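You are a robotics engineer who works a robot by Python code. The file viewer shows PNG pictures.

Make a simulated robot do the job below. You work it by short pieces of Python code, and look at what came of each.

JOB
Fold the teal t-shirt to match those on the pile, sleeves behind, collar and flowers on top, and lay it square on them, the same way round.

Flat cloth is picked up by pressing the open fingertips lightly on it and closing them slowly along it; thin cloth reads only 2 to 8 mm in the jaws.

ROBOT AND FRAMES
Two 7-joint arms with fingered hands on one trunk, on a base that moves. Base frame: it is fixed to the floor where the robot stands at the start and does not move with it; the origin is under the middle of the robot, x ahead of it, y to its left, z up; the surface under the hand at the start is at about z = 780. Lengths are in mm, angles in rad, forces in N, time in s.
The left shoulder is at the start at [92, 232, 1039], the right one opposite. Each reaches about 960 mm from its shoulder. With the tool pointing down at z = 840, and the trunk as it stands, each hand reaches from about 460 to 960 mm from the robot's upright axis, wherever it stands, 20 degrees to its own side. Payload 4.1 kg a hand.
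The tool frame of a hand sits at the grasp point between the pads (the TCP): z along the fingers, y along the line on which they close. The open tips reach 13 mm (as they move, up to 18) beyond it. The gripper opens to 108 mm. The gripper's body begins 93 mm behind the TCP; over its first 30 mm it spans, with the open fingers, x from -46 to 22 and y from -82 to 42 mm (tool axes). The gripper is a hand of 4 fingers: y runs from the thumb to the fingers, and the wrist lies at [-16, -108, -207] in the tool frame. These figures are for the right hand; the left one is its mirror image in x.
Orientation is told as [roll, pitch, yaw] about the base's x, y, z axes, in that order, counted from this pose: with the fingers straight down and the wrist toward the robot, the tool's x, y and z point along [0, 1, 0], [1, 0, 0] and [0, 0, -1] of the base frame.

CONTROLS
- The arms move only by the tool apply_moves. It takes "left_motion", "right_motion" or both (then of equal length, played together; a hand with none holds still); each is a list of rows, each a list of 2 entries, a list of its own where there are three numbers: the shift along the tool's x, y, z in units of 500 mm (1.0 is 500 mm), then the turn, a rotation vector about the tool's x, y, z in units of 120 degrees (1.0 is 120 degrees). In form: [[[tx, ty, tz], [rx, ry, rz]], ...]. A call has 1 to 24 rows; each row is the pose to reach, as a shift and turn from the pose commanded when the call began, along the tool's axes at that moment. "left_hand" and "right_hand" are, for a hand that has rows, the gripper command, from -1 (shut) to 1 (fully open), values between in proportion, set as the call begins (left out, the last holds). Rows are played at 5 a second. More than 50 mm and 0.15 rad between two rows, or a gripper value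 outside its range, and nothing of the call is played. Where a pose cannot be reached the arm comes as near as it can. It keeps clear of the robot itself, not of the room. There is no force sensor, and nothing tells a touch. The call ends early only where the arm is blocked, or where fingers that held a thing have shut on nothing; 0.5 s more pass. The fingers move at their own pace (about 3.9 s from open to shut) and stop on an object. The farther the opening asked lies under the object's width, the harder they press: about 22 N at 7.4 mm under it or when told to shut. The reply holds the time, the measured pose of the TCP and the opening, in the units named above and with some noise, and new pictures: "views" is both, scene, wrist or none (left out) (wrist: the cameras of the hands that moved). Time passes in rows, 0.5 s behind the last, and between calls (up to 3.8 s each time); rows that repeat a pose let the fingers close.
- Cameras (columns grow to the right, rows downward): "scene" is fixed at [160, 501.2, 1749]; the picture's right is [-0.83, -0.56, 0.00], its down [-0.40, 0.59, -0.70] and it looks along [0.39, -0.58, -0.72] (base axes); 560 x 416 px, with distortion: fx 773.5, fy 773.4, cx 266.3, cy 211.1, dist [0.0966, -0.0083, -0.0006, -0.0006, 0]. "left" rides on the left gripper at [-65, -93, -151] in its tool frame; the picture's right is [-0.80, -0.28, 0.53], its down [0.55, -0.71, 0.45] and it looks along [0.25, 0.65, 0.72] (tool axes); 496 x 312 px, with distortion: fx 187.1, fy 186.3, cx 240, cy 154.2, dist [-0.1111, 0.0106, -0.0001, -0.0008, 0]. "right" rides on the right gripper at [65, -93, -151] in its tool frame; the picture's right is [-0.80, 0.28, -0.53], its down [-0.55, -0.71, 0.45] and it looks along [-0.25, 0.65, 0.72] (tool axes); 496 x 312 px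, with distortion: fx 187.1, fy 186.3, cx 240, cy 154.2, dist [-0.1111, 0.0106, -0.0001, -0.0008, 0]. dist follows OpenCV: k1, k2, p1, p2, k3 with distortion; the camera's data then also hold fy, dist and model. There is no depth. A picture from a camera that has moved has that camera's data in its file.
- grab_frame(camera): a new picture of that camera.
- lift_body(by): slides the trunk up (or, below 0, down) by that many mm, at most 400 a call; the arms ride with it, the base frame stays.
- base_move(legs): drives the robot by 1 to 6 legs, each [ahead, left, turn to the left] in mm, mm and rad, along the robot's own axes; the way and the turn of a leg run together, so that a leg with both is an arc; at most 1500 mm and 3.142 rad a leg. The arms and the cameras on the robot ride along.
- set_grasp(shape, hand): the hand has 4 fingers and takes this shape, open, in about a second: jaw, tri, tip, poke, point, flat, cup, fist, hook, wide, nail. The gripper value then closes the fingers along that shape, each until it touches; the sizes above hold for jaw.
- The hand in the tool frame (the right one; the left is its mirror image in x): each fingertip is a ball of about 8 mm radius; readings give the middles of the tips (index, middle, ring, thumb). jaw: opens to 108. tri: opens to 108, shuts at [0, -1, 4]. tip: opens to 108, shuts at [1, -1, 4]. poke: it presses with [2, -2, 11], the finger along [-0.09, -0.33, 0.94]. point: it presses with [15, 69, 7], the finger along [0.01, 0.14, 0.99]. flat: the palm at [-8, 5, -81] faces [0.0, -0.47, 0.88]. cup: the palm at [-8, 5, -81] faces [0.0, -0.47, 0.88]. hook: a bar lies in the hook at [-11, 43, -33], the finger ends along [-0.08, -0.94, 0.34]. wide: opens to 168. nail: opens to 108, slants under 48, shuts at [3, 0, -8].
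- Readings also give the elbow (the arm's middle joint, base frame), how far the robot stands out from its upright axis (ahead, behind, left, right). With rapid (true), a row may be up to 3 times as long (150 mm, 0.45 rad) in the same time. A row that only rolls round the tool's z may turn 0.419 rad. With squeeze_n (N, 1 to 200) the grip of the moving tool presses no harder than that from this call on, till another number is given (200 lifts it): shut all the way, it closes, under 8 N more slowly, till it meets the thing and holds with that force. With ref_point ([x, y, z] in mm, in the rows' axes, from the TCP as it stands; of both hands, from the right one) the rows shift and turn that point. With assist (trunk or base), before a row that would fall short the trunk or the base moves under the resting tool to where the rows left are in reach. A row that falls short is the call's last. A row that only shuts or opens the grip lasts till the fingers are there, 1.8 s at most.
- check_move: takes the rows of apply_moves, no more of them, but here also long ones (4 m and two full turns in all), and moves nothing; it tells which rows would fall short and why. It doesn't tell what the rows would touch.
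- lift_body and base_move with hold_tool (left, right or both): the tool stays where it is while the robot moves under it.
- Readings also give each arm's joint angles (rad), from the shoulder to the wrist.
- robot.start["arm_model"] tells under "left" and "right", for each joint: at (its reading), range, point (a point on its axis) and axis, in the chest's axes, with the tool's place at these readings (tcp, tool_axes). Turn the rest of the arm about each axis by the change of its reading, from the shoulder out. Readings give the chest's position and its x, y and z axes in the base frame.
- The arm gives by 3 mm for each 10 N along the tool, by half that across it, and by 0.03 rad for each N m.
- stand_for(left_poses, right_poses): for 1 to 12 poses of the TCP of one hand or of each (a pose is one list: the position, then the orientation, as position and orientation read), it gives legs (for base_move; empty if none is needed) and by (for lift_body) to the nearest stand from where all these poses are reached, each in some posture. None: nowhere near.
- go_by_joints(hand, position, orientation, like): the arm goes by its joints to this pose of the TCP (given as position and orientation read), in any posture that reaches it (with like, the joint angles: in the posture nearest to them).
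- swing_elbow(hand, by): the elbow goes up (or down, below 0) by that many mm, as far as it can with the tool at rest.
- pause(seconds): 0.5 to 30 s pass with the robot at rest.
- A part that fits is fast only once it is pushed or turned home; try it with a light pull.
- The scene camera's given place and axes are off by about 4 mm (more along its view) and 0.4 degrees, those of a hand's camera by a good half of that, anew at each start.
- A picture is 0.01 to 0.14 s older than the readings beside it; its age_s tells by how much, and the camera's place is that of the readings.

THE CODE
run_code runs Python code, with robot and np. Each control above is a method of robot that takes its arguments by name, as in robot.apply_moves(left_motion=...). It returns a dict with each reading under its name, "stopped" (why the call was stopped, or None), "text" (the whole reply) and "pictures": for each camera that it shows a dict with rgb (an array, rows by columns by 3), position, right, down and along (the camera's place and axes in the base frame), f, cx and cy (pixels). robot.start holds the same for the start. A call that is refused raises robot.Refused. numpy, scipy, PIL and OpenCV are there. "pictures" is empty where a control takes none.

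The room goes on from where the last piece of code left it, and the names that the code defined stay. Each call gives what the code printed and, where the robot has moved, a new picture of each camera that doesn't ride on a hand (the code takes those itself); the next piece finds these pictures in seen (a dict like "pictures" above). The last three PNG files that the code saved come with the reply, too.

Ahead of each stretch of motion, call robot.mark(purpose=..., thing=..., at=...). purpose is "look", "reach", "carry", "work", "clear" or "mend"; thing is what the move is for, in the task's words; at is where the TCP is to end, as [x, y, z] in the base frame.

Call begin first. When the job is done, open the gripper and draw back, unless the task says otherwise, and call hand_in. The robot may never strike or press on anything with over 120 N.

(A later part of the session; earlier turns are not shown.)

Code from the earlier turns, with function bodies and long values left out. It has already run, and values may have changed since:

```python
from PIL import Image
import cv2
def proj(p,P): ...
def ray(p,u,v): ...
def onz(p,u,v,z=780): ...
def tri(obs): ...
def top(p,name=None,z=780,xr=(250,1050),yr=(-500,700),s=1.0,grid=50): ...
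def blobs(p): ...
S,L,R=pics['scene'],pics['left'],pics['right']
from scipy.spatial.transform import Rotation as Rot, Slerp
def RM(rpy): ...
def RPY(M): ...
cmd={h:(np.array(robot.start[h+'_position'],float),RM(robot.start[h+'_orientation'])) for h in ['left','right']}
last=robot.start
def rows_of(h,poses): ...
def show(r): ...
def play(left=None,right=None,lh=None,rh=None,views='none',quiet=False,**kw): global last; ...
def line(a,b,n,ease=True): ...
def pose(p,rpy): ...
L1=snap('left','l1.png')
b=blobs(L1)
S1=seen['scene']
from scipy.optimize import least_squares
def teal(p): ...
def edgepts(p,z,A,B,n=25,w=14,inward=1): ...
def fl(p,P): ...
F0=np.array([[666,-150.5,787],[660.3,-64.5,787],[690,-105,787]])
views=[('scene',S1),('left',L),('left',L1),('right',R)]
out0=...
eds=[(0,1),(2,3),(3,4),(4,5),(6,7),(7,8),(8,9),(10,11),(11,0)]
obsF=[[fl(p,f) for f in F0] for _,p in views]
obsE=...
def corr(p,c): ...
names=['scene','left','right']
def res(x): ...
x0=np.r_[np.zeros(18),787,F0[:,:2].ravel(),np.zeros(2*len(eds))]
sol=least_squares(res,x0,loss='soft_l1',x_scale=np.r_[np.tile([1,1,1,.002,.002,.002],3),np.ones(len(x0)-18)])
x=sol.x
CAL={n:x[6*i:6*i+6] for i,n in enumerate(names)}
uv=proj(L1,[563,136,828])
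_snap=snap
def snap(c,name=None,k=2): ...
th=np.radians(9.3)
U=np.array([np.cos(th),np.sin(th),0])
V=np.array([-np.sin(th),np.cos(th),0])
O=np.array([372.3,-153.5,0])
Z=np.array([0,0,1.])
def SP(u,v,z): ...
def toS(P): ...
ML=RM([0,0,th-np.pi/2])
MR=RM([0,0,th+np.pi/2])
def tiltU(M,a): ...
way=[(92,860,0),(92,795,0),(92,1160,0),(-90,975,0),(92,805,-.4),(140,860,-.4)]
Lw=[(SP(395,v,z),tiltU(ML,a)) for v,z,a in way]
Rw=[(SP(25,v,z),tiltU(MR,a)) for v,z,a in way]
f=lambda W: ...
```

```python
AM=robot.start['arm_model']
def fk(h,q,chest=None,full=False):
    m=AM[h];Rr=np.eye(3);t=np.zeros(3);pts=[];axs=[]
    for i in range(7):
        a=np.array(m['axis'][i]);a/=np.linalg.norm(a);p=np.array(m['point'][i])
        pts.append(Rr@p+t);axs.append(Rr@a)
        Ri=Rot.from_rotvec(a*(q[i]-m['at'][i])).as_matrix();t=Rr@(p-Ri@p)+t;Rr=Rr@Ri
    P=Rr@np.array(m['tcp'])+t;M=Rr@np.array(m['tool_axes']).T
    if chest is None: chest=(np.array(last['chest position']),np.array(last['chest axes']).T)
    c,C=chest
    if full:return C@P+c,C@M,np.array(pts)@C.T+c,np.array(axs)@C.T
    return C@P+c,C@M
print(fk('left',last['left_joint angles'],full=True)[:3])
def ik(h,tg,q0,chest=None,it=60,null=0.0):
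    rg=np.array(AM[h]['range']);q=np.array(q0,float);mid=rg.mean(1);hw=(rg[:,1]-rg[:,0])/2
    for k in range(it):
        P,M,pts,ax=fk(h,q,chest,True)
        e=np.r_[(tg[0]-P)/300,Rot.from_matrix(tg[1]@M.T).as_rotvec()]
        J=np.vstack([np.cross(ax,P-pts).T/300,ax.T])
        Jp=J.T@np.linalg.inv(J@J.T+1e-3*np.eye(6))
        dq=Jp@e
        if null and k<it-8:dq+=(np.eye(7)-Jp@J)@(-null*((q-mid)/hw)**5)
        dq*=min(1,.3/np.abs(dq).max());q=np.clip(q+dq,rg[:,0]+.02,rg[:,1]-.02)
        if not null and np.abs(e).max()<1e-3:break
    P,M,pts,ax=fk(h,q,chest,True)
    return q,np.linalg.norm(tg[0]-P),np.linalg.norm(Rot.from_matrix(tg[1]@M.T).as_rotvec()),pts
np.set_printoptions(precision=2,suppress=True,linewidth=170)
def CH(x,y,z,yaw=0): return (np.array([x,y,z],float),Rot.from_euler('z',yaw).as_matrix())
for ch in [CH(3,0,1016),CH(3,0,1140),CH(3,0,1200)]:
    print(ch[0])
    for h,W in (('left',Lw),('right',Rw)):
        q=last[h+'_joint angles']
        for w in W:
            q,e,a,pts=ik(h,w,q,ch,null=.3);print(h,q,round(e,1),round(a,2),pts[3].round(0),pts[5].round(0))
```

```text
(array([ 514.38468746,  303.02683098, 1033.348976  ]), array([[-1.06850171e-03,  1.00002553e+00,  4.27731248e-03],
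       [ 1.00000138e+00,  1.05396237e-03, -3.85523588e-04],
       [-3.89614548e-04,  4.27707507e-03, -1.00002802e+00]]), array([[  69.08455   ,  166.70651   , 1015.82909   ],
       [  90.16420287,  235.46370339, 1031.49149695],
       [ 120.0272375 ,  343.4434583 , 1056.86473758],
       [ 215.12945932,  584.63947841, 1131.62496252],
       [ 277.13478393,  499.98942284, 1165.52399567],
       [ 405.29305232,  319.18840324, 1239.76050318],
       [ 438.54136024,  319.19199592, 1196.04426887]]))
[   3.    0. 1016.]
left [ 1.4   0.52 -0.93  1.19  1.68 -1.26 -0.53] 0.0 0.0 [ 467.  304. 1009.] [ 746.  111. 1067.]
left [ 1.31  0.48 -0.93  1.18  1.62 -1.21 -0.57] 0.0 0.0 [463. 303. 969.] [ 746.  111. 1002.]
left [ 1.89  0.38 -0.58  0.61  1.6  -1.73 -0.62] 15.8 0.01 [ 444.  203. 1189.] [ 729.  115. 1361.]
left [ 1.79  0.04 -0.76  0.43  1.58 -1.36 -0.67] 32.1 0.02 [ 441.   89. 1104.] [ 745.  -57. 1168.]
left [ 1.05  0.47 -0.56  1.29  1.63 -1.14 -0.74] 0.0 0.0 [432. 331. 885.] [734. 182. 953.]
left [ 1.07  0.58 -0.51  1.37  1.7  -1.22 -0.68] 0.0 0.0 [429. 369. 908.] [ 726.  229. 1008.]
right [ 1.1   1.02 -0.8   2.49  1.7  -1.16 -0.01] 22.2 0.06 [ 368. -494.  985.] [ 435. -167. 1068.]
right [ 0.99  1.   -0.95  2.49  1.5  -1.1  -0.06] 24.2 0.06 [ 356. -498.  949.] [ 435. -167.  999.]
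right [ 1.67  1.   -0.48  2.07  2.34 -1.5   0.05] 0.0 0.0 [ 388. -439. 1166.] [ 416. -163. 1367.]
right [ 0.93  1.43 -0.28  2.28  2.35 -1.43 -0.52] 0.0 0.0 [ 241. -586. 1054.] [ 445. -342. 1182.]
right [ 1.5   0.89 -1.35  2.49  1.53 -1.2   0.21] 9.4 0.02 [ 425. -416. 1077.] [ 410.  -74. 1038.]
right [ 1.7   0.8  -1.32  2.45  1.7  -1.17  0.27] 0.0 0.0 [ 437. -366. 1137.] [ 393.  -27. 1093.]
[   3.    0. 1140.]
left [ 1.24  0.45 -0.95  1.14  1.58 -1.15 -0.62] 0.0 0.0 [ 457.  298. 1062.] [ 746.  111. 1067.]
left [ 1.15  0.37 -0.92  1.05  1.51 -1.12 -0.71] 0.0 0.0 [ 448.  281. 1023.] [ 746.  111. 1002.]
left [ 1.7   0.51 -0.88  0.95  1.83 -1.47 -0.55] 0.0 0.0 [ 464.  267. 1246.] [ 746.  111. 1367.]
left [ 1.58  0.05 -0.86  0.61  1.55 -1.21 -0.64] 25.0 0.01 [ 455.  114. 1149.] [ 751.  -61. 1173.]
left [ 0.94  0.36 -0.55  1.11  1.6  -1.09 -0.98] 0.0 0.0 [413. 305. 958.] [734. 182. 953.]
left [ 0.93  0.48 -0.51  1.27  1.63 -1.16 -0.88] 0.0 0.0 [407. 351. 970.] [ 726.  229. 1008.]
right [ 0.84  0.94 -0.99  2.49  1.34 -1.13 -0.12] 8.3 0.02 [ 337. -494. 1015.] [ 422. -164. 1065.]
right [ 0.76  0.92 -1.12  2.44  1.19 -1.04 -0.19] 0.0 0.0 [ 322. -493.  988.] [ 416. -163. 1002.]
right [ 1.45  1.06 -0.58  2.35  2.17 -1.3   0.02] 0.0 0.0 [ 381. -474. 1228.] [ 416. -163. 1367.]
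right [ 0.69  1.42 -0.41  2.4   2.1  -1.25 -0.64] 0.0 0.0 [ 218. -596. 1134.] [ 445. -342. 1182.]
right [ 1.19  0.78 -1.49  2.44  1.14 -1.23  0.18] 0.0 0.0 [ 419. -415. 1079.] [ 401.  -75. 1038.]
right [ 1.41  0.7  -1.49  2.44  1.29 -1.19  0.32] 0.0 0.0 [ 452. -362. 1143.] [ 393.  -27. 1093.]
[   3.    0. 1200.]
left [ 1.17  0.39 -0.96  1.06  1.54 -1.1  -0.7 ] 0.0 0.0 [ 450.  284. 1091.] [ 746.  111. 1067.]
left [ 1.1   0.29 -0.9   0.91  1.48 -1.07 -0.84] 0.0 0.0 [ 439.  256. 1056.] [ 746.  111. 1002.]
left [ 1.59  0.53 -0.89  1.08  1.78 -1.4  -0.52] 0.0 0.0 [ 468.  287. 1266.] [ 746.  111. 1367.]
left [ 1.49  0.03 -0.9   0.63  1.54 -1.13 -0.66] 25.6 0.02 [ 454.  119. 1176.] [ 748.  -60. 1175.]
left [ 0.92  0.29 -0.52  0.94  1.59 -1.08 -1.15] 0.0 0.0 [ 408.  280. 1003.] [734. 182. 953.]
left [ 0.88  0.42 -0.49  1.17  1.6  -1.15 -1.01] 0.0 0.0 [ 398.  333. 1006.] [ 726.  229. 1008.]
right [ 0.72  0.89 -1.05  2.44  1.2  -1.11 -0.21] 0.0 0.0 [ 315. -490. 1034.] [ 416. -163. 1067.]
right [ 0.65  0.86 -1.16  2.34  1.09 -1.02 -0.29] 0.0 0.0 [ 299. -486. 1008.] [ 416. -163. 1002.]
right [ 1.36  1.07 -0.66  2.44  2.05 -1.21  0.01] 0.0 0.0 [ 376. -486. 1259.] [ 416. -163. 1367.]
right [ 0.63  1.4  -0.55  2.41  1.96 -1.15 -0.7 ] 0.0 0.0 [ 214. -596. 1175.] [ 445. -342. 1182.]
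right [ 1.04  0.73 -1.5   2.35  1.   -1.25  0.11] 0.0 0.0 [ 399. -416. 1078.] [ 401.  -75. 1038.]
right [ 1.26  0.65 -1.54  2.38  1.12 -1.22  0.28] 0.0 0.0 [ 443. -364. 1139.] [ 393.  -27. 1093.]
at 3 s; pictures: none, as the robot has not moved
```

```python
way=[(92,860,0),(92,795,0),(92,1165,0),(-70,975,0),(90,805,-.35),(150,860,-.35)]
Lw=[(SP(395,v,z),tiltU(ML,a)) for v,z,a in way];Rw=[(SP(25,v,z),tiltU(MR,a)) for v,z,a in way]
for ch in [CH(3,0,1130,-.25),CH(3,0,1130,-.35),CH(3,0,1090,-.35)]:
    print(ch[0])
    for h,W in (('left',Lw),('right',Rw)):
        q=last[h+'_joint angles']
        for w in W:
            q,e,a,pts=ik(h,w,q,ch,null=.3);print(h,q,round(e,1),round(a,2),pts[3].round(0),pts[5].round(0))
top(corr(S1,CAL['scene']),'a.png',z=0,xr=(0,1200),yr=(-1500,0),s=.6,grid=100)
Image.fromarray(S1['rgb'][200:416,380:560]).resize((720,864),Image.LANCZOS).save('b.png')
```

```text
[   3.    0. 1130.]
left [ 1.07  0.86 -0.92  1.5   1.59 -1.08 -0.44] 0.0 0.0 [ 494.  344. 1057.] [ 746.  111. 1067.]
left [ 0.97  0.79 -0.89  1.44  1.51 -1.05 -0.5 ] 0.0 0.0 [ 484.  333. 1013.] [ 746.  111. 1002.]
left [ 1.58  0.95 -0.91  1.31  1.9  -1.43 -0.36] 0.0 0.0 [ 504.  314. 1237.] [ 746.  111. 1372.]
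left [ 1.41  0.54 -0.94  1.12  1.59 -1.2  -0.37] 0.0 0.0 [ 529.  188. 1127.] [ 772.  -49. 1182.]
left [ 0.73  0.73 -0.53  1.46  1.6  -0.99 -0.75] 0.0 0.0 [443. 352. 945.] [736. 172. 962.]
left [ 0.68  0.83 -0.38  1.58  1.65 -1.12 -0.71] 0.0 0.0 [428. 393. 959.] [ 726.  231. 1017.]
right [ 1.1   0.7  -1.15  2.33  1.46 -1.1  -0.23] 0.0 0.0 [ 307. -487. 1032.] [ 416. -163. 1067.]
right [ 1.01  0.67 -1.26  2.27  1.33 -1.04 -0.29] 0.0 0.0 [ 293. -484.  996.] [ 416. -163. 1002.]
right [ 1.59  0.76 -0.68  2.15  2.15 -1.35 -0.11] 0.0 0.0 [ 338. -464. 1227.] [ 416. -163. 1372.]
right [ 1.15  1.09 -0.82  2.26  2.04 -1.26 -0.61] 0.0 0.0 [ 221. -580. 1126.] [ 442. -323. 1182.]
right [ 1.32  0.56 -1.49  2.27  1.28 -1.17  0.  ] 0.0 0.0 [ 363. -427. 1080.] [ 403.  -88. 1037.]
right [ 1.51  0.45 -1.46  2.26  1.4  -1.13  0.14] 0.0 0.0 [ 394. -369. 1141.] [ 394.  -29. 1092.]
[   3.    0. 1130.]
left [ 0.98  1.02 -0.88  1.61  1.6  -1.04 -0.4 ] 0.0 0.0 [ 504.  355. 1064.] [ 746.  111. 1067.]
left [ 0.88  0.94 -0.85  1.55  1.52 -1.01 -0.46] 0.0 0.0 [ 495.  346. 1019.] [ 746.  111. 1002.]
left [ 1.53  1.11 -0.89  1.43  1.92 -1.42 -0.32] 0.0 0.0 [ 515.  325. 1235.] [ 746.  111. 1372.]
left [ 1.34  0.72 -0.95  1.28  1.6  -1.17 -0.29] 0.0 0.0 [ 549.  206. 1125.] [ 772.  -49. 1182.]
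left [ 0.62  0.86 -0.47  1.56  1.63 -0.95 -0.72] 0.0 0.0 [451. 365. 949.] [736. 172. 962.]
left [ 0.54  0.93 -0.27  1.66  1.67 -1.1  -0.69] 0.0 0.0 [433. 401. 958.] [ 726.  231. 1017.]
right [ 1.16  0.59 -1.19  2.26  1.5  -1.09 -0.29] 0.0 0.0 [ 290. -482. 1038.] [ 416. -163. 1067.]
right [ 1.07  0.57 -1.29  2.2   1.39 -1.04 -0.35] 0.0 0.0 [ 277. -478. 1000.] [ 416. -163. 1002.]
right [ 1.62  0.64 -0.7   2.07  2.13 -1.37 -0.16] 0.0 0.0 [ 318. -458. 1227.] [ 416. -163. 1372.]
right [ 1.23  0.96 -0.89  2.18  2.03 -1.28 -0.64] 0.0 0.0 [ 212. -572. 1127.] [ 442. -323. 1182.]
right [ 1.37  0.45 -1.5   2.2   1.32 -1.15 -0.06] 0.0 0.0 [ 342. -423. 1086.] [ 403.  -88. 1037.]
right [ 1.55  0.35 -1.46  2.18  1.44 -1.12  0.06] 0.0 0.0 [ 371. -368. 1146.] [ 394.  -29. 1092.]
[   3.    0. 1090.]
left [ 1.04  1.05 -0.87  1.63  1.64 -1.09 -0.37] 0.0 0.0 [ 507.  357. 1045.] [ 746.  111. 1067.]
left [ 0.93  0.98 -0.85  1.59  1.56 -1.04 -0.42] 0.0 0.0 [ 500.  351. 1002.] [ 746.  111. 1002.]
left [ 1.62  1.1  -0.92  1.34  1.96 -1.47 -0.33] 0.0 0.0 [ 513.  313. 1220.] [ 746.  111. 1372.]
left [ 1.41  0.73 -0.95  1.26  1.64 -1.21 -0.28] 0.0 0.0 [ 550.  203. 1110.] [ 772.  -49. 1182.]
left [ 0.66  0.91 -0.47  1.61  1.65 -0.96 -0.64] 0.0 0.0 [459. 373. 930.] [736. 172. 962.]
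left [ 0.59  0.98 -0.27  1.69  1.7  -1.12 -0.63] 0.0 0.0 [441. 407. 939.] [ 726.  231. 1017.]
right [ 1.24  0.62 -1.14  2.28  1.59 -1.1  -0.25] 0.0 0.0 [ 298. -484. 1030.] [ 416. -163. 1067.]
right [ 1.15  0.59 -1.26  2.24  1.46 -1.04 -0.31] 0.0 0.0 [ 288. -482.  993.] [ 416. -163. 1002.]
right [ 1.68  0.63 -0.65  2.    2.19 -1.43 -0.16] 0.0 0.0 [ 319. -448. 1208.] [ 416. -163. 1372.]
right [ 1.28  0.96 -0.83  2.15  2.1  -1.33 -0.62] 0.0 0.0 [ 216. -570. 1106.] [ 442. -323. 1182.]
right [ 1.46  0.48 -1.46  2.23  1.42 -1.14 -0.05] 0.0 0.0 [ 346. -424. 1086.] [ 403.  -88. 1037.]
right [ 1.64  0.38 -1.41  2.2   1.55 -1.12  0.06] 0.0 0.0 [ 369. -368. 1143.] [ 394.  -29. 1092.]
at 3 s; pictures: a.png, b.png
```

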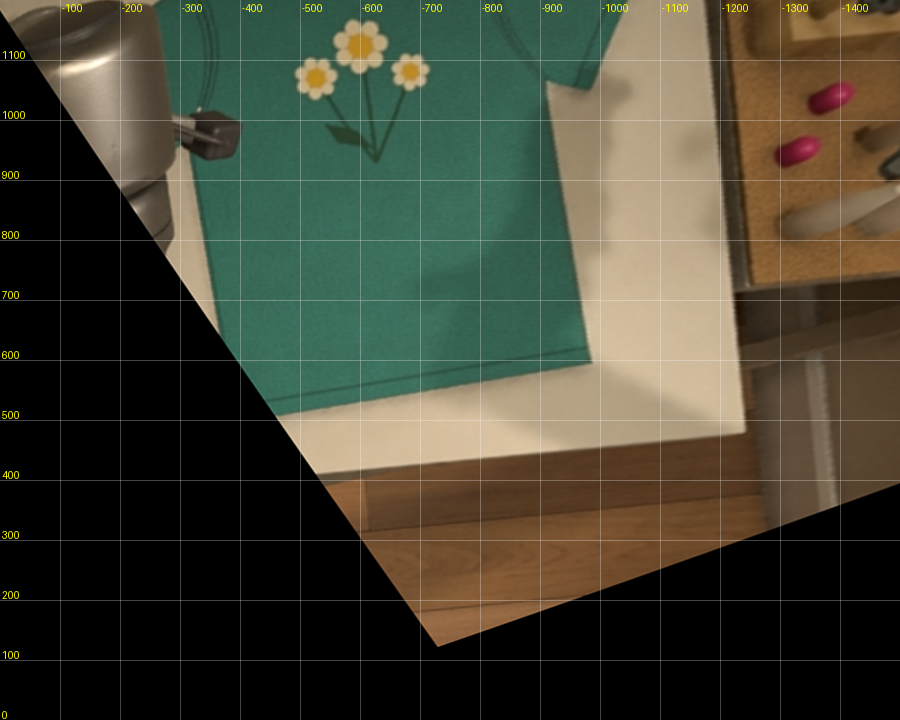

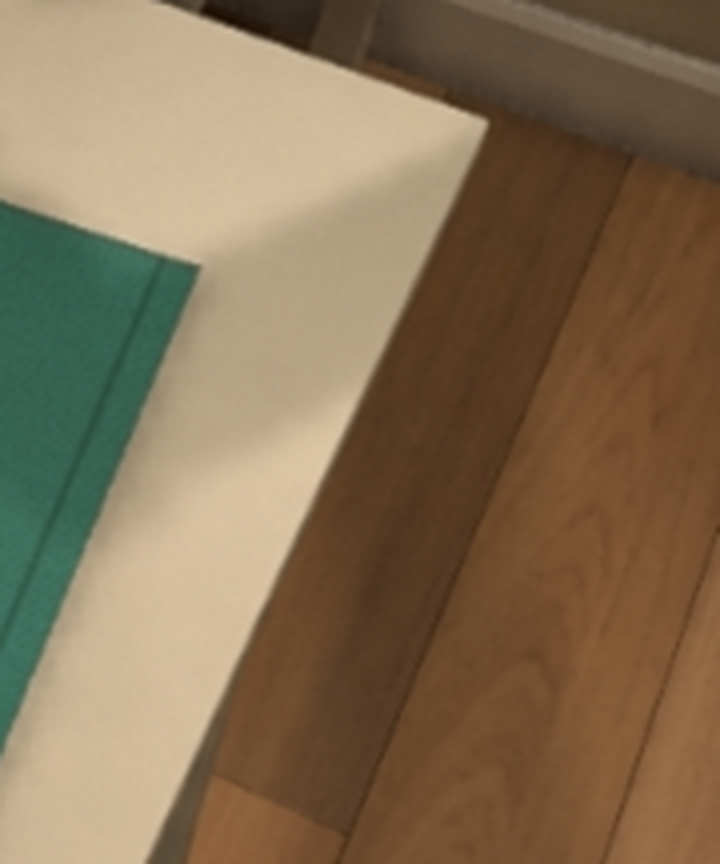

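```python
def sync(r):
    global last
    last=r
    for h in ['left','right']: cmd[h]=(np.array(r[h+'_position'],float),RM(r[h+'_orientation']))
robot.mark(purpose='reach',thing='teal t-shirt, left fold line at shoulder and hem',at=SP(395,92,795).tolist())
r=robot.lift_body(by=110,hold_tool='both');print(r['stopped'])
r=robot.base_move(legs=[[0,0,-0.27]],hold_tool='right');sync(r);print(r['text'])
L2=snap('left','l.png');R2=snap('right','r.png')
```

```text
None
time: 7.8
left_position: [580.2, 152.7, 1030.6]
left_orientation: [0.002, 0.002, -0.269]
left_opening: 107.6
left_shape: jaw
left_fingertips: [[-9.4, 61.1, 3.8], [9.3, 62.2, 4.2], [28.1, 62.2, 0.5], [7.2, -61.0, 1.6]]
left_joint angles: [0.983, 1.573, -0.73, 2.519, 1.19, -1.368, 1.272]
left_elbow: [363.0, 518.0, 1191.0]
right_position: [559.5, -376.6, 970.8]
right_orientation: [0.005, 0.007, -0.01]
right_opening: 108.0
right_shape: jaw
right_fingertips: [[9.0, 60.5, 3.6], [-9.9, 62.2, 4.4], [-28.3, 62.1, -0.5], [-6.8, -61.3, 2.2]]
right_joint angles: [0.874, 0.944, -0.586, 2.136, 0.942, -1.562, 0.833]
right_elbow: [202.0, -571.0, 1023.0]
trunk travel left (down, up): [-633.0, 307.0]
robot x, y, heading: [-0.8, 1.4, -0.264]
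stands out: [720.0, 290.0, 660.0, 580.0]
chest position: [4.1, -0.7, 1126.5]
chest axes: [[0.9639, -0.2661, -0.0037], [0.2661, 0.9639, -0.0003], [0.0036, -0.0007, 1.0]]
at 8 s; pictures: scene, l.png, r.png
```

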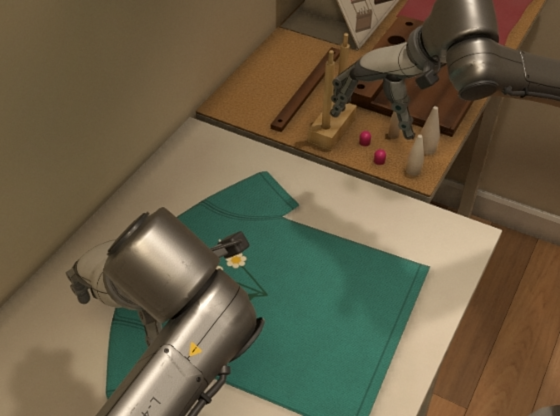

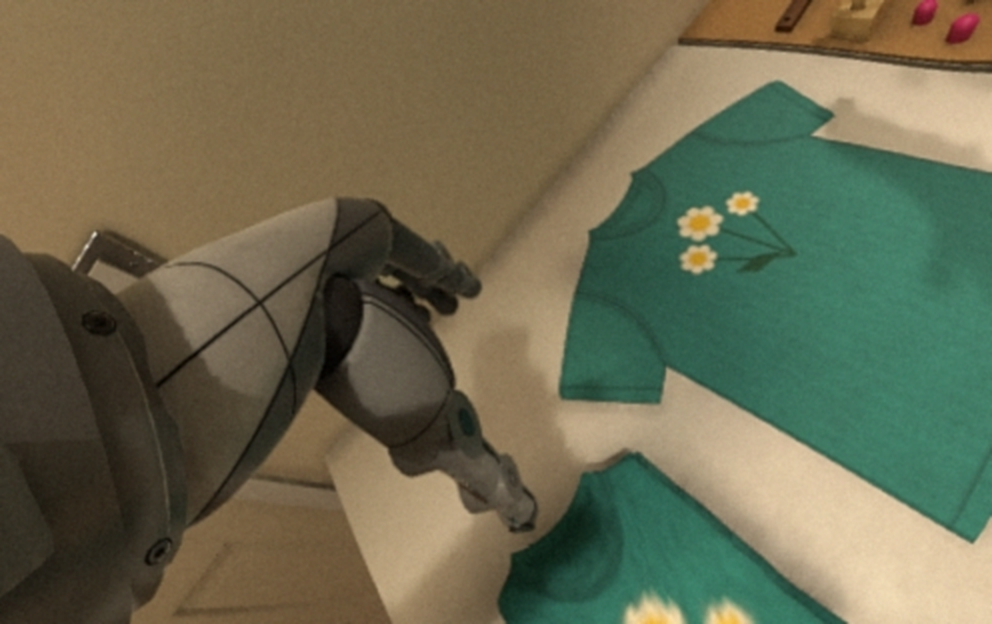

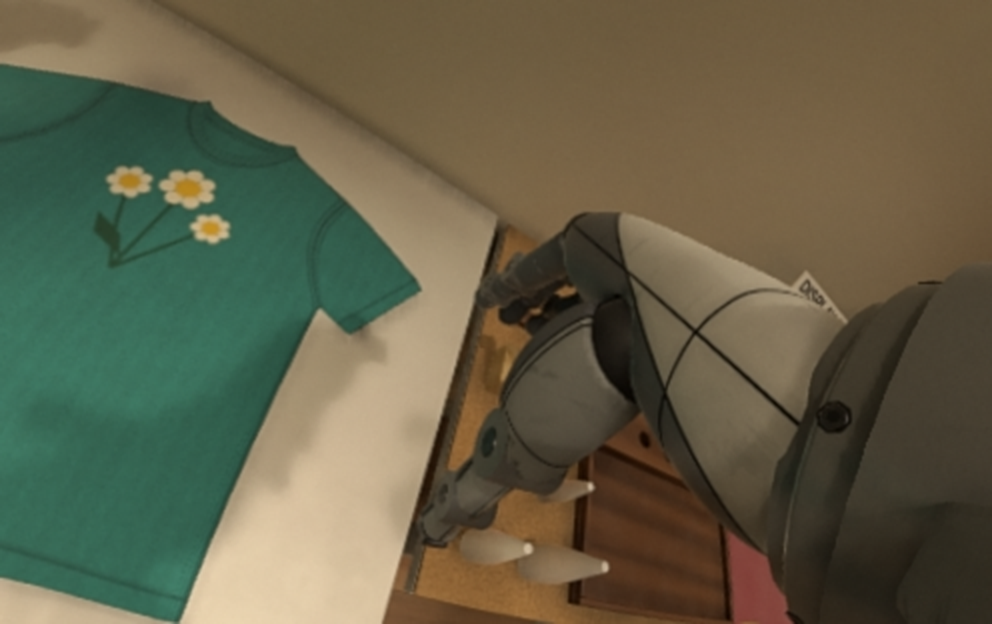

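```python
WR={'left':np.array([16,-108,-207.]),'right':np.array([-16,-108,-207.])}
def wline(h,a,b,n):
    P=line((a[0]+a[1]@WR[h],a[1]),(b[0]+b[1]@WR[h],b[1]),n)
    return [(p-M@WR[h],M) for p,M in P]
PL=wline('left',cmd['left'],(SP(395,92,825),ML),17);PR=wline('right',cmd['right'],(SP(25,92,825),MR),17)
print(robot.check_move(left_motion=rows_of('left',PL+Lw[1:]),right_motion=rows_of('right',PR+Rw[1:]))['text'])
print(max(np.linalg.norm(a[0]-b[0]) for a,b in zip(PR,PR[1:])),max(Rot.from_matrix(a[1].T@b[1]).magnitude() for a,b in zip(PR,PR[1:])))
top(L2,'a.png',z=785,xr=(300,950),yr=(-450,400),s=1.3)
```

```text
every row is in reach
left fingertips at the last pose, as now bent (base frame): [[739.0, -2.0, 878.0], [757.0, 0.0, 878.0], [775.0, 5.0, 882.0], [736.0, 115.0, 838.0]]
right fingertips at the last pose, as now bent (base frame): [[354.0, 53.0, 836.0], [373.0, 56.0, 836.0], [390.0, 61.0, 840.0], [388.0, -57.0, 880.0]]
30.634577677075736 0.12808372621357056
at 8 s; pictures: scene, a.png
```

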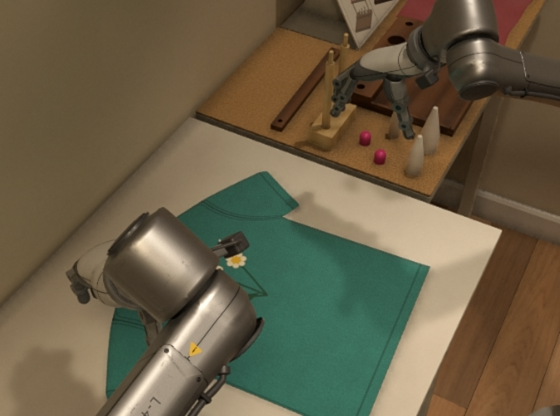

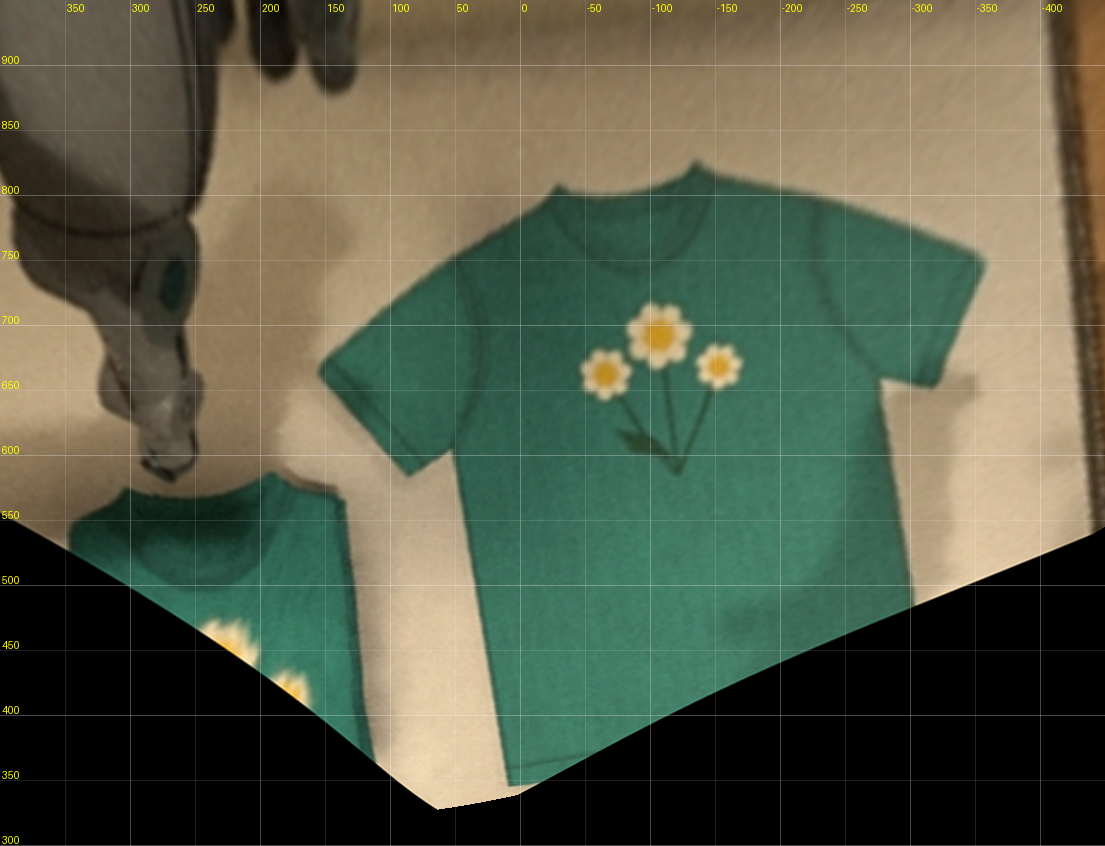

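```python
def G(mm): return float(np.clip(2*mm/108-1,-1,1))
def tips(r,h):
    p=np.array(r[h+'_position']);M=RM(r[h+'_orientation']);return np.array(r[h+'_fingertips'])@M.T+p
def st(r):
    for h in ['left','right']: print(h,'tips tool',r[h+'_fingertips'],'tip bottoms z',(tips(r,h)[:,2]-8).round(1),'dz',round(r[h+'_position'][2]-cmd[h][0][2],1))
PL=wline('left',cmd['left'],(SP(395,92,820),ML),17);PR=wline('right',cmd['right'],(SP(25,92,820),MR),17)
r=play(PL,PR,G(50),G(50));st(r)
L3=snap('left','l.png');R3=snap('right','r.png')
```

```text
left [747.5, 1.0, 820.0] [0.002, 0.002, -1.408] open 50.3 | cmd [747.2   1.1 820. ] [ 0.    0.   -1.41] elbow [493.0, 348.0, 1048.0]
right [381.6, -58.3, 820.4] [-0.003, 0.002, 1.73] open 49.1 | cmd [382.1 -58.7 820. ] [0.   0.   1.73] elbow [275.0, -466.0, 942.0]
t 12.3 stopped None chest [5.0, -0.5, 1126.1]
left tips tool [[-8.2, 32.8, 4.0], [10.0, 33.5, 3.5], [27.3, 33.8, 0.2], [2.8, -32.7, 2.0]] tip bottoms z [807.9 808.5 811.8 810.1] dz 0.0
right tips tool [[9.6, 31.8, 4.2], [-9.8, 32.3, 3.8], [-27.7, 34.1, -0.4], [-2.9, -33.6, 2.7]] tip bottoms z [808.1 808.6 812.8 809.8] dz 0.4
at 12 s; pictures: scene, l.png, r.png
```

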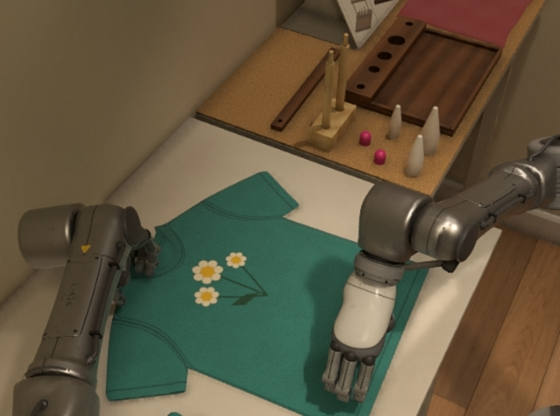

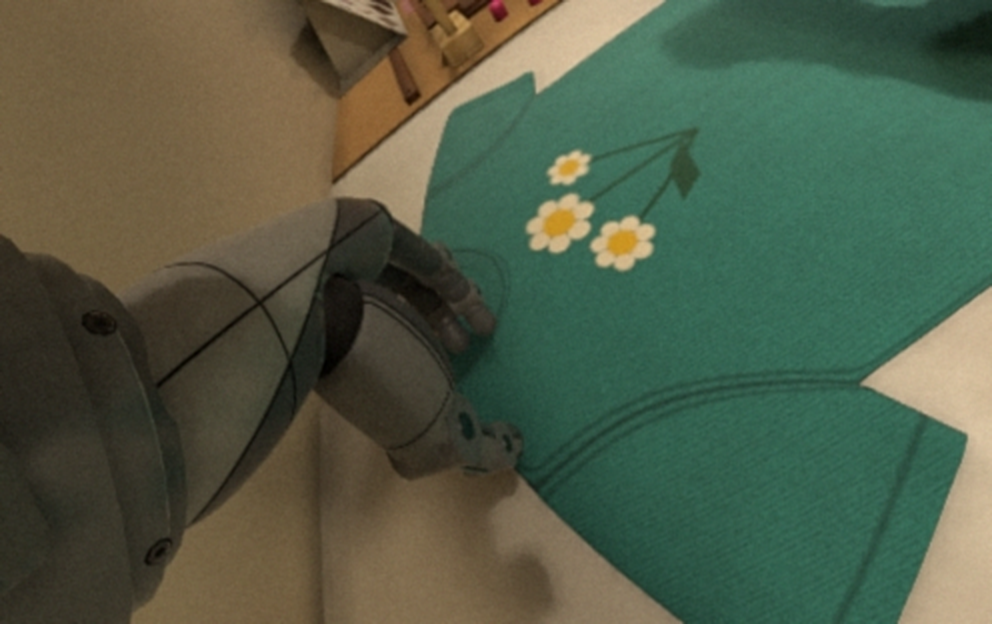

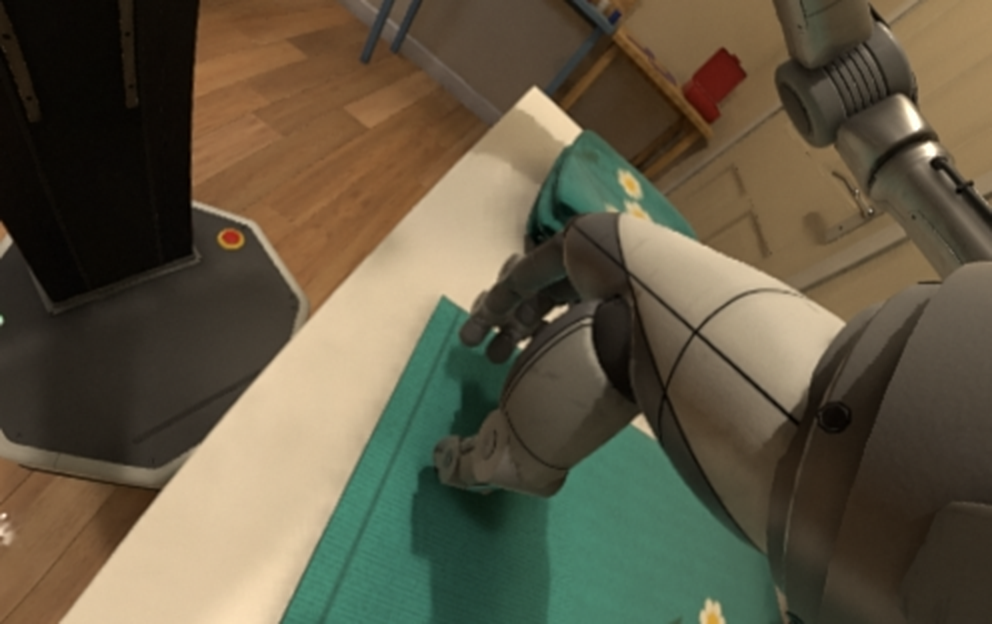

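```python
def uncorr(p,c):
    q=dict(p);M2=np.array([p['right'],p['down'],p['along']]).T;M=M2@Rot.from_rotvec(c[3:]).as_matrix().T
    q['position']=p['position']-M@c[:3];q['right'],q['down'],q['along']=M.T;return q
views=[('scene',S1),('left',L),('left',L1),('right',R),('left',uncorr(L2,CAL['left'])),('left',uncorr(L3,CAL['left'])),('right',uncorr(R3,CAL['right']))]
F0=np.c_[x[19:25].reshape(3,2),[785]*3]
obsF=[[fl(corr(p,CAL[n]),f) for f in F0] if k<6 else [] for k,(n,p) in enumerate(views)]
def be(p,i,j):
    a=edgepts(p,785,out0[i],out0[j],inward=-1,w=10);b=edgepts(p,785,out0[i],out0[j],w=10);return a if len(a)>len(b) else b
obsE=[[be(corr(p,CAL[n]),i,j) for i,j in eds] for n,p in views]
print([[len(e) for e in v] for v in obsE])
sol=least_squares(res,x,loss='soft_l1',x_scale=np.r_[np.tile([1,1,1,.002,.002,.002],3),np.ones(len(x0)-18)])
x=sol.x;CAL2={n:x[6*i:6*i+6] for i,n in enumerate(names)}
print({k:(v[:3],v[3:]*1000) for k,v in CAL2.items()},x[18],np.sqrt(np.linalg.inv(sol.jac.T@sol.jac)[18,18]),x[19:25],sol.cost)
for (i,j),e in zip(eds,x[25:].reshape(-1,2)):
    A,B=out0[i],out0[j];t=(B-A)/np.linalg.norm(B-A);nn=np.array([-t[1],t[0]]);A=A+nn*e[0];B=B+nn*e[1];print(toS(A).round(1),toS(B).round(1))
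L1c,L2c,R3c=corr(L1,CAL2['left']),corr(views[4][1],CAL2['left']),corr(views[6][1],CAL2['right'])
print(tri([(L1c,369.22,236.49),(R3c,*fl(R3c,np.array([450,214,830.])))]), tri([(L1c,355.08,266.19),(R3c,314.3,91.5)]))
CAL=CAL2
Image.fromarray(R3['rgb'][50:130,250:360]).resize((1100,800),Image.LANCZOS).save('a.png')
```

```text
[[25, 25, 25, 25, 25, 7, 0, 16, 24], [2, 25, 25, 25, 25, 25, 25, 9, 0], [0, 2, 25, 25, 25, 25, 25, 21, 0], [25, 25, 25, 25, 25, 20, 0, 0, 5], [17, 25, 25, 25, 25, 25, 25, 25, 0], [14, 6, 25, 13, 4, 14, 15, 4, 0], [0, 0, 0, 0, 0, 0, 0, 8, 14]]
{'scene': (array([-0.06, -0.05, -3.2 ]), array([-0.98,  0.43,  0.25])), 'left': (array([-1.34,  3.95,  0.38]), array([-2.8 ,  4.01,  1.91])), 'right': (array([ 0.93,  0.87, -0.11]), array([2.22, 5.37, 1.84]))} 785.4073458295094 2.4813438258005798 [ 665.95 -150.59  660.15  -63.82  689.52 -104.49] 18.29404952708442
[   0.9 -165.2] [ 262.2 -164.4]
[ 247.6 -206.2] [ 336.7 -261. ]
[ 339.8 -262. ] [ 407.7 -142.5]
[ 406.2 -141.8] [435.7 -66.8]
[437.4  64. ] [408.1 139.7]
[410.2 141. ] [342.3 259.2]
[335.8 261.7] [245.2 204.8]
[262.7 168. ] [ -0.5 166.9]
[ -2.4 165.8] [  -1.9 -165.8]
(array([445.04, 217.8 , 837.  ]), [1.1562762914287337, 1.1562762914286795]) (array([420.51, 257.6 , 839.16]), [1.5171792909984114, 1.5171792909985045])
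at 12 s; pictures: a.png
```

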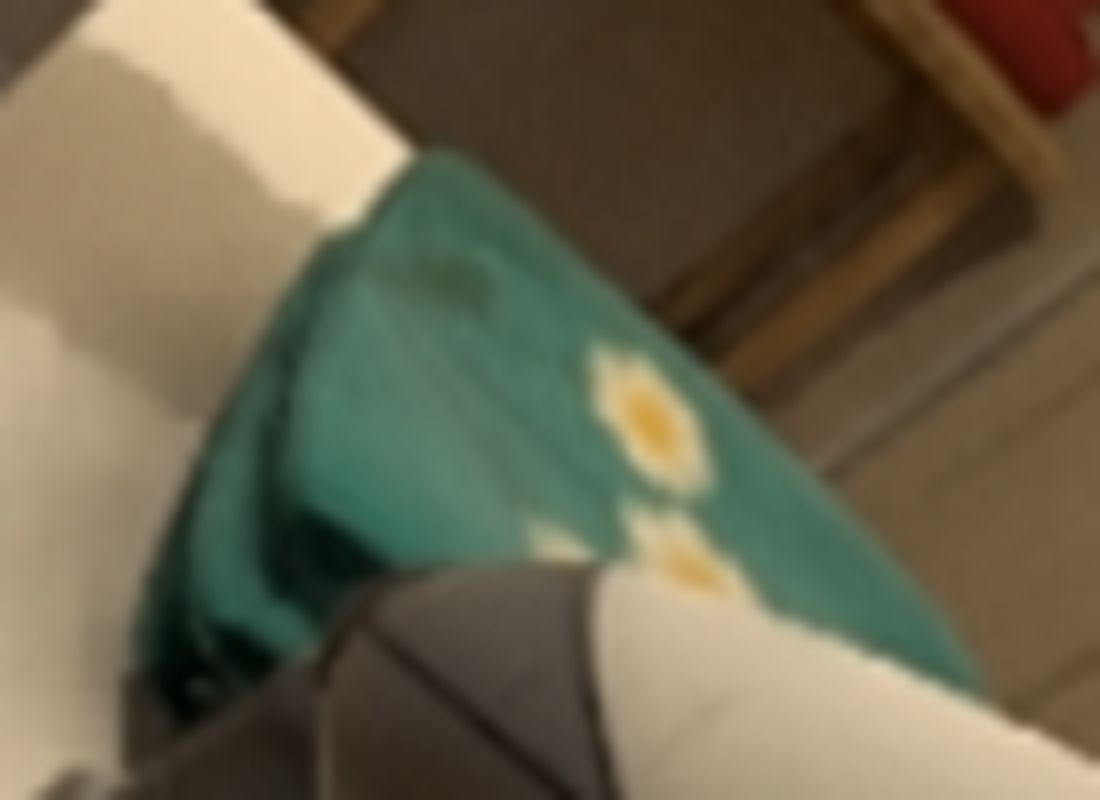

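```python
r=play(line(cmd['left'],(SP(395,92,794),ML),4),line(cmd['right'],(SP(25,92,794),MR),4));st(r)
```

```text
left [747.9, 0.9, 795.0] [0.002, 0.002, -1.408] open 50.7 | cmd [747.2   1.1 794. ] [ 0.    0.   -1.41] elbow [491.0, 344.0, 1035.0]
right [381.5, -58.8, 795.2] [-0.003, 0.002, 1.728] open 49.1 | cmd [382.1 -58.7 794. ] [0.   0.   1.73] elbow [264.0, -464.0, 926.0]
t 13.6 stopped None chest [4.7, -0.5, 1126.3]
left tips tool [[-8.2, 32.8, 4.0], [10.0, 33.5, 3.5], [27.3, 33.8, 0.2], [2.8, -32.7, 2.0]] tip bottoms z [782.9 783.5 786.8 785.1] dz 1.0
right tips tool [[9.6, 31.8, 4.2], [-9.8, 32.3, 3.8], [-27.7, 34.1, -0.4], [-2.9, -33.6, 2.7]] tip bottoms z [782.9 783.4 787.6 784.6] dz 1.2
at 14 s; pictures: scene
```

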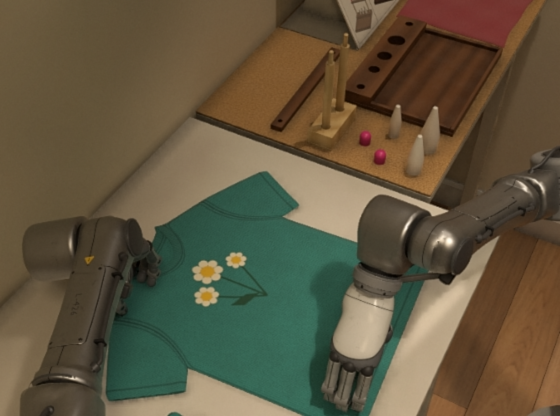

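```python
r=play(line(cmd['left'],(SP(395,92,791),ML),1),line(cmd['right'],(SP(25,92,791),MR),1));st(r)
L4=snap('left','l.png');R4=snap('right','r.png')
```

```text
left [748.0, 0.3, 794.6] [0.004, -0.003, -1.408] open 49.1 | cmd [747.2   1.1 791. ] [ 0.    0.   -1.41] elbow [491.0, 344.0, 1033.0]
right [381.3, -58.3, 794.2] [-0.005, -0.002, 1.73] open 49.5 | cmd [382.1 -58.7 791. ] [0.   0.   1.73] elbow [263.0, -464.0, 925.0]
t 14.3 stopped None chest [3.7, -0.4, 1126.5]
left tips tool [[-8.0, 32.5, 5.2], [10.0, 32.3, 4.5], [27.3, 33.8, 0.2], [2.8, -32.7, 2.0]] tip bottoms z [781.5 782.2 786.6 784.5] dz 3.6
right tips tool [[7.7, 32.1, 3.9], [-9.8, 32.3, 3.8], [-27.7, 34.1, -0.4], [-2.9, -33.6, 2.7]] tip bottoms z [782.3 782.5 786.8 783.4] dz 3.2
at 14 s; pictures: scene, l.png, r.png
```

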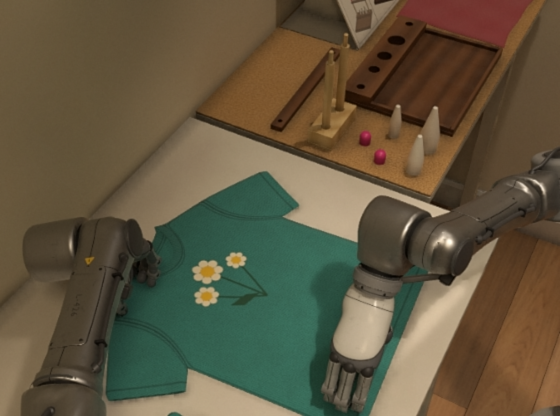

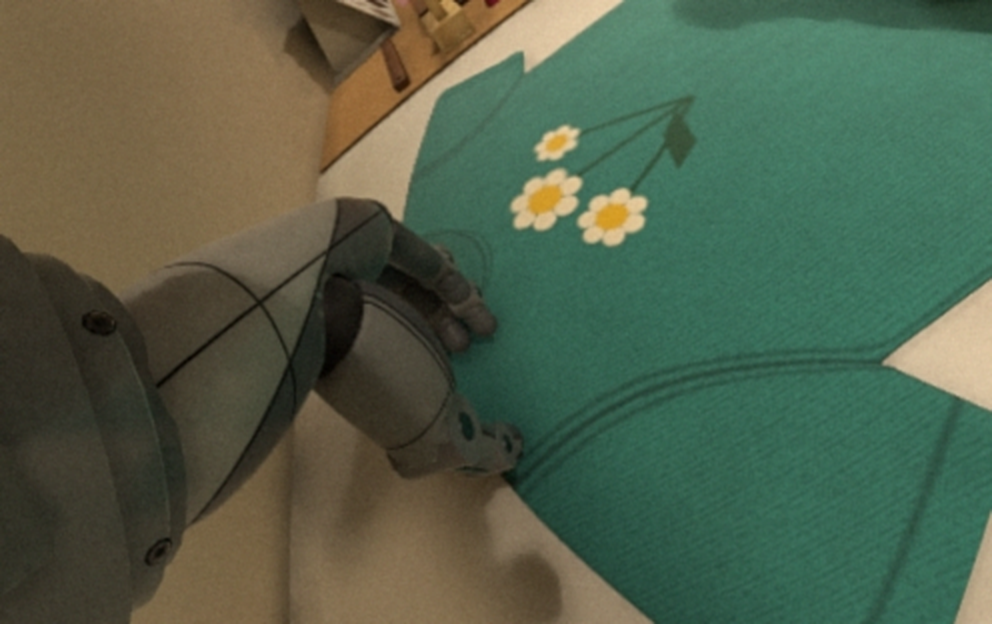

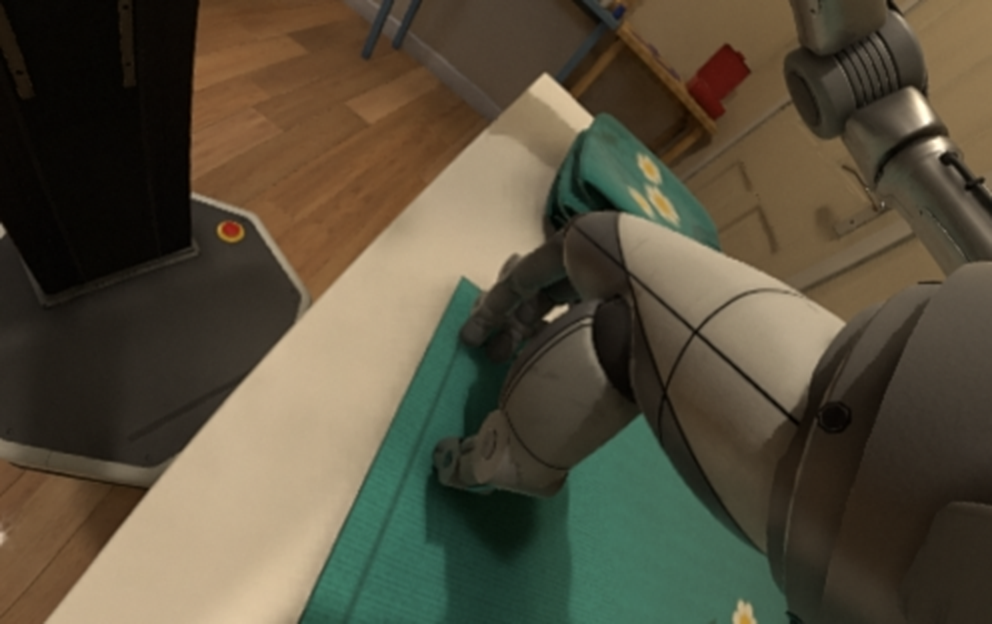

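```python
def tx(M,a): return M@Rot.from_rotvec([a,0,0]).as_matrix()
robot.mark(purpose='work',thing='teal t-shirt: pinch the left fold line',at=SP(395,92,792).tolist())
r=play([(SP(395,92,791.5),tx(ML,-.035))]*10,[(SP(25,92,791.5),tx(MR,-.03))]*10,-1,-1);st(r)
L4=snap('left','l.png');R4=snap('right','r.png')
```

```text
left [747.8, 1.1, 795.0] [0.002, -0.037, -1.407] open 0.0 | cmd [747.2   1.1 791.5] [ 0.   -0.04 -1.41] elbow [488.0, 348.0, 1030.0]
right [381.8, -58.5, 795.3] [-0.003, -0.024, 1.73] open 0.0 | cmd [382.1 -58.7 791.5] [ 0.   -0.03  1.73] elbow [260.0, -467.0, 924.0]
t 16.8 stopped None chest [3.7, -0.1, 1126.3]
left tips tool [[-8.1, 2.3, 4.5], [9.6, 3.4, 4.5], [27.4, 0.8, 1.1], [-0.5, -14.3, 4.1]] tip bottoms z [782.6 782.6 786.  782.4] dz 3.5
right tips tool [[8.5, 2.4, 4.0], [-9.7, 4.1, 4.5], [-26.7, 0.0, 1.0], [-0.7, -12.9, 3.0]] tip bottoms z [783.3 782.9 786.4 784. ] dz 3.8
at 17 s; pictures: scene, l.png, r.png
```

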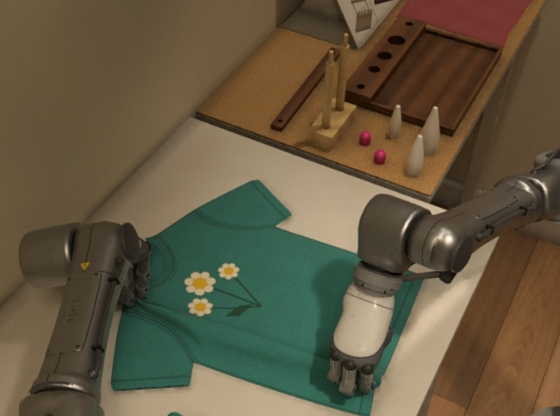

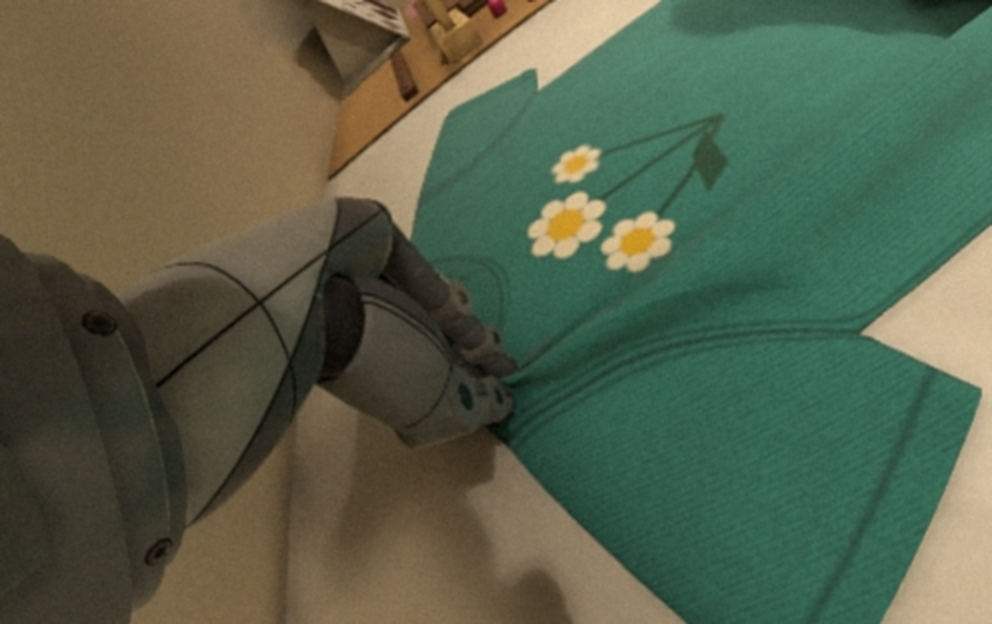

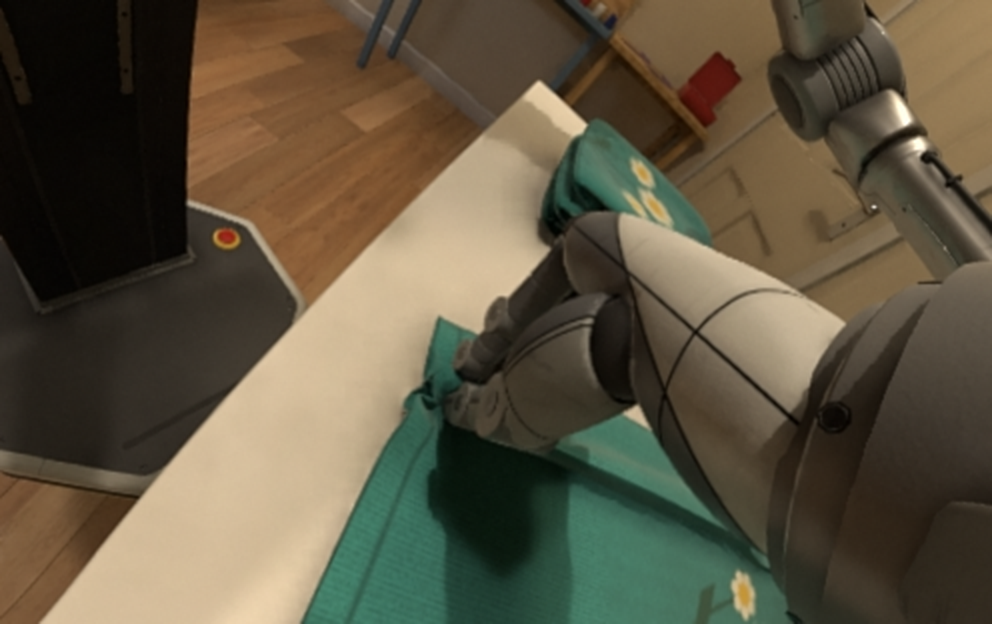

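```python
PIN={'left':np.array([0,-5.5,4.]),'right':np.array([0,-5.,4.])}
def at(h,p,M): return (np.array(p)-M@PIN[h],M)
robot.mark(purpose='work',thing='teal t-shirt: lift it by the left fold line',at=SP(395,92,1165).tolist())
r=play(line(cmd['left'],at('left',SP(396,92,860),ML),6),line(cmd['right'],at('right',SP(24,92,860),MR),6));st(r)
L4=snap('left','l.png');R4=snap('right','r.png')
```

```text
left [749.7, -4.4, 864.6] [-0.002, -0.002, -1.407] open 0.0 | cmd [749.1  -4.1 864. ] [ 0.    0.   -1.41] elbow [498.0, 347.0, 1066.0]
right [379.7, -54.1, 864.9] [-0.003, -0.002, 1.73] open 0.0 | cmd [380.3 -53.9 864. ] [0.   0.   1.73] elbow [293.0, -464.0, 965.0]
t 18.9 stopped None chest [5.1, -0.5, 1126.2]
left tips tool [[-10.7, 1.4, 4.0], [10.2, 4.4, 5.2], [27.4, 0.8, 1.1], [0.0, -13.2, 3.5]] tip bottoms z [852.6 851.4 855.4 853.1] dz 0.6
right tips tool [[10.3, 2.6, 5.4], [-8.9, 3.7, 5.0], [-26.7, 0.0, 1.0], [1.4, -10.2, 4.3]] tip bottoms z [851.5 851.9 856.  852.6] dz 0.9
at 19 s; pictures: scene, l.png, r.png
```

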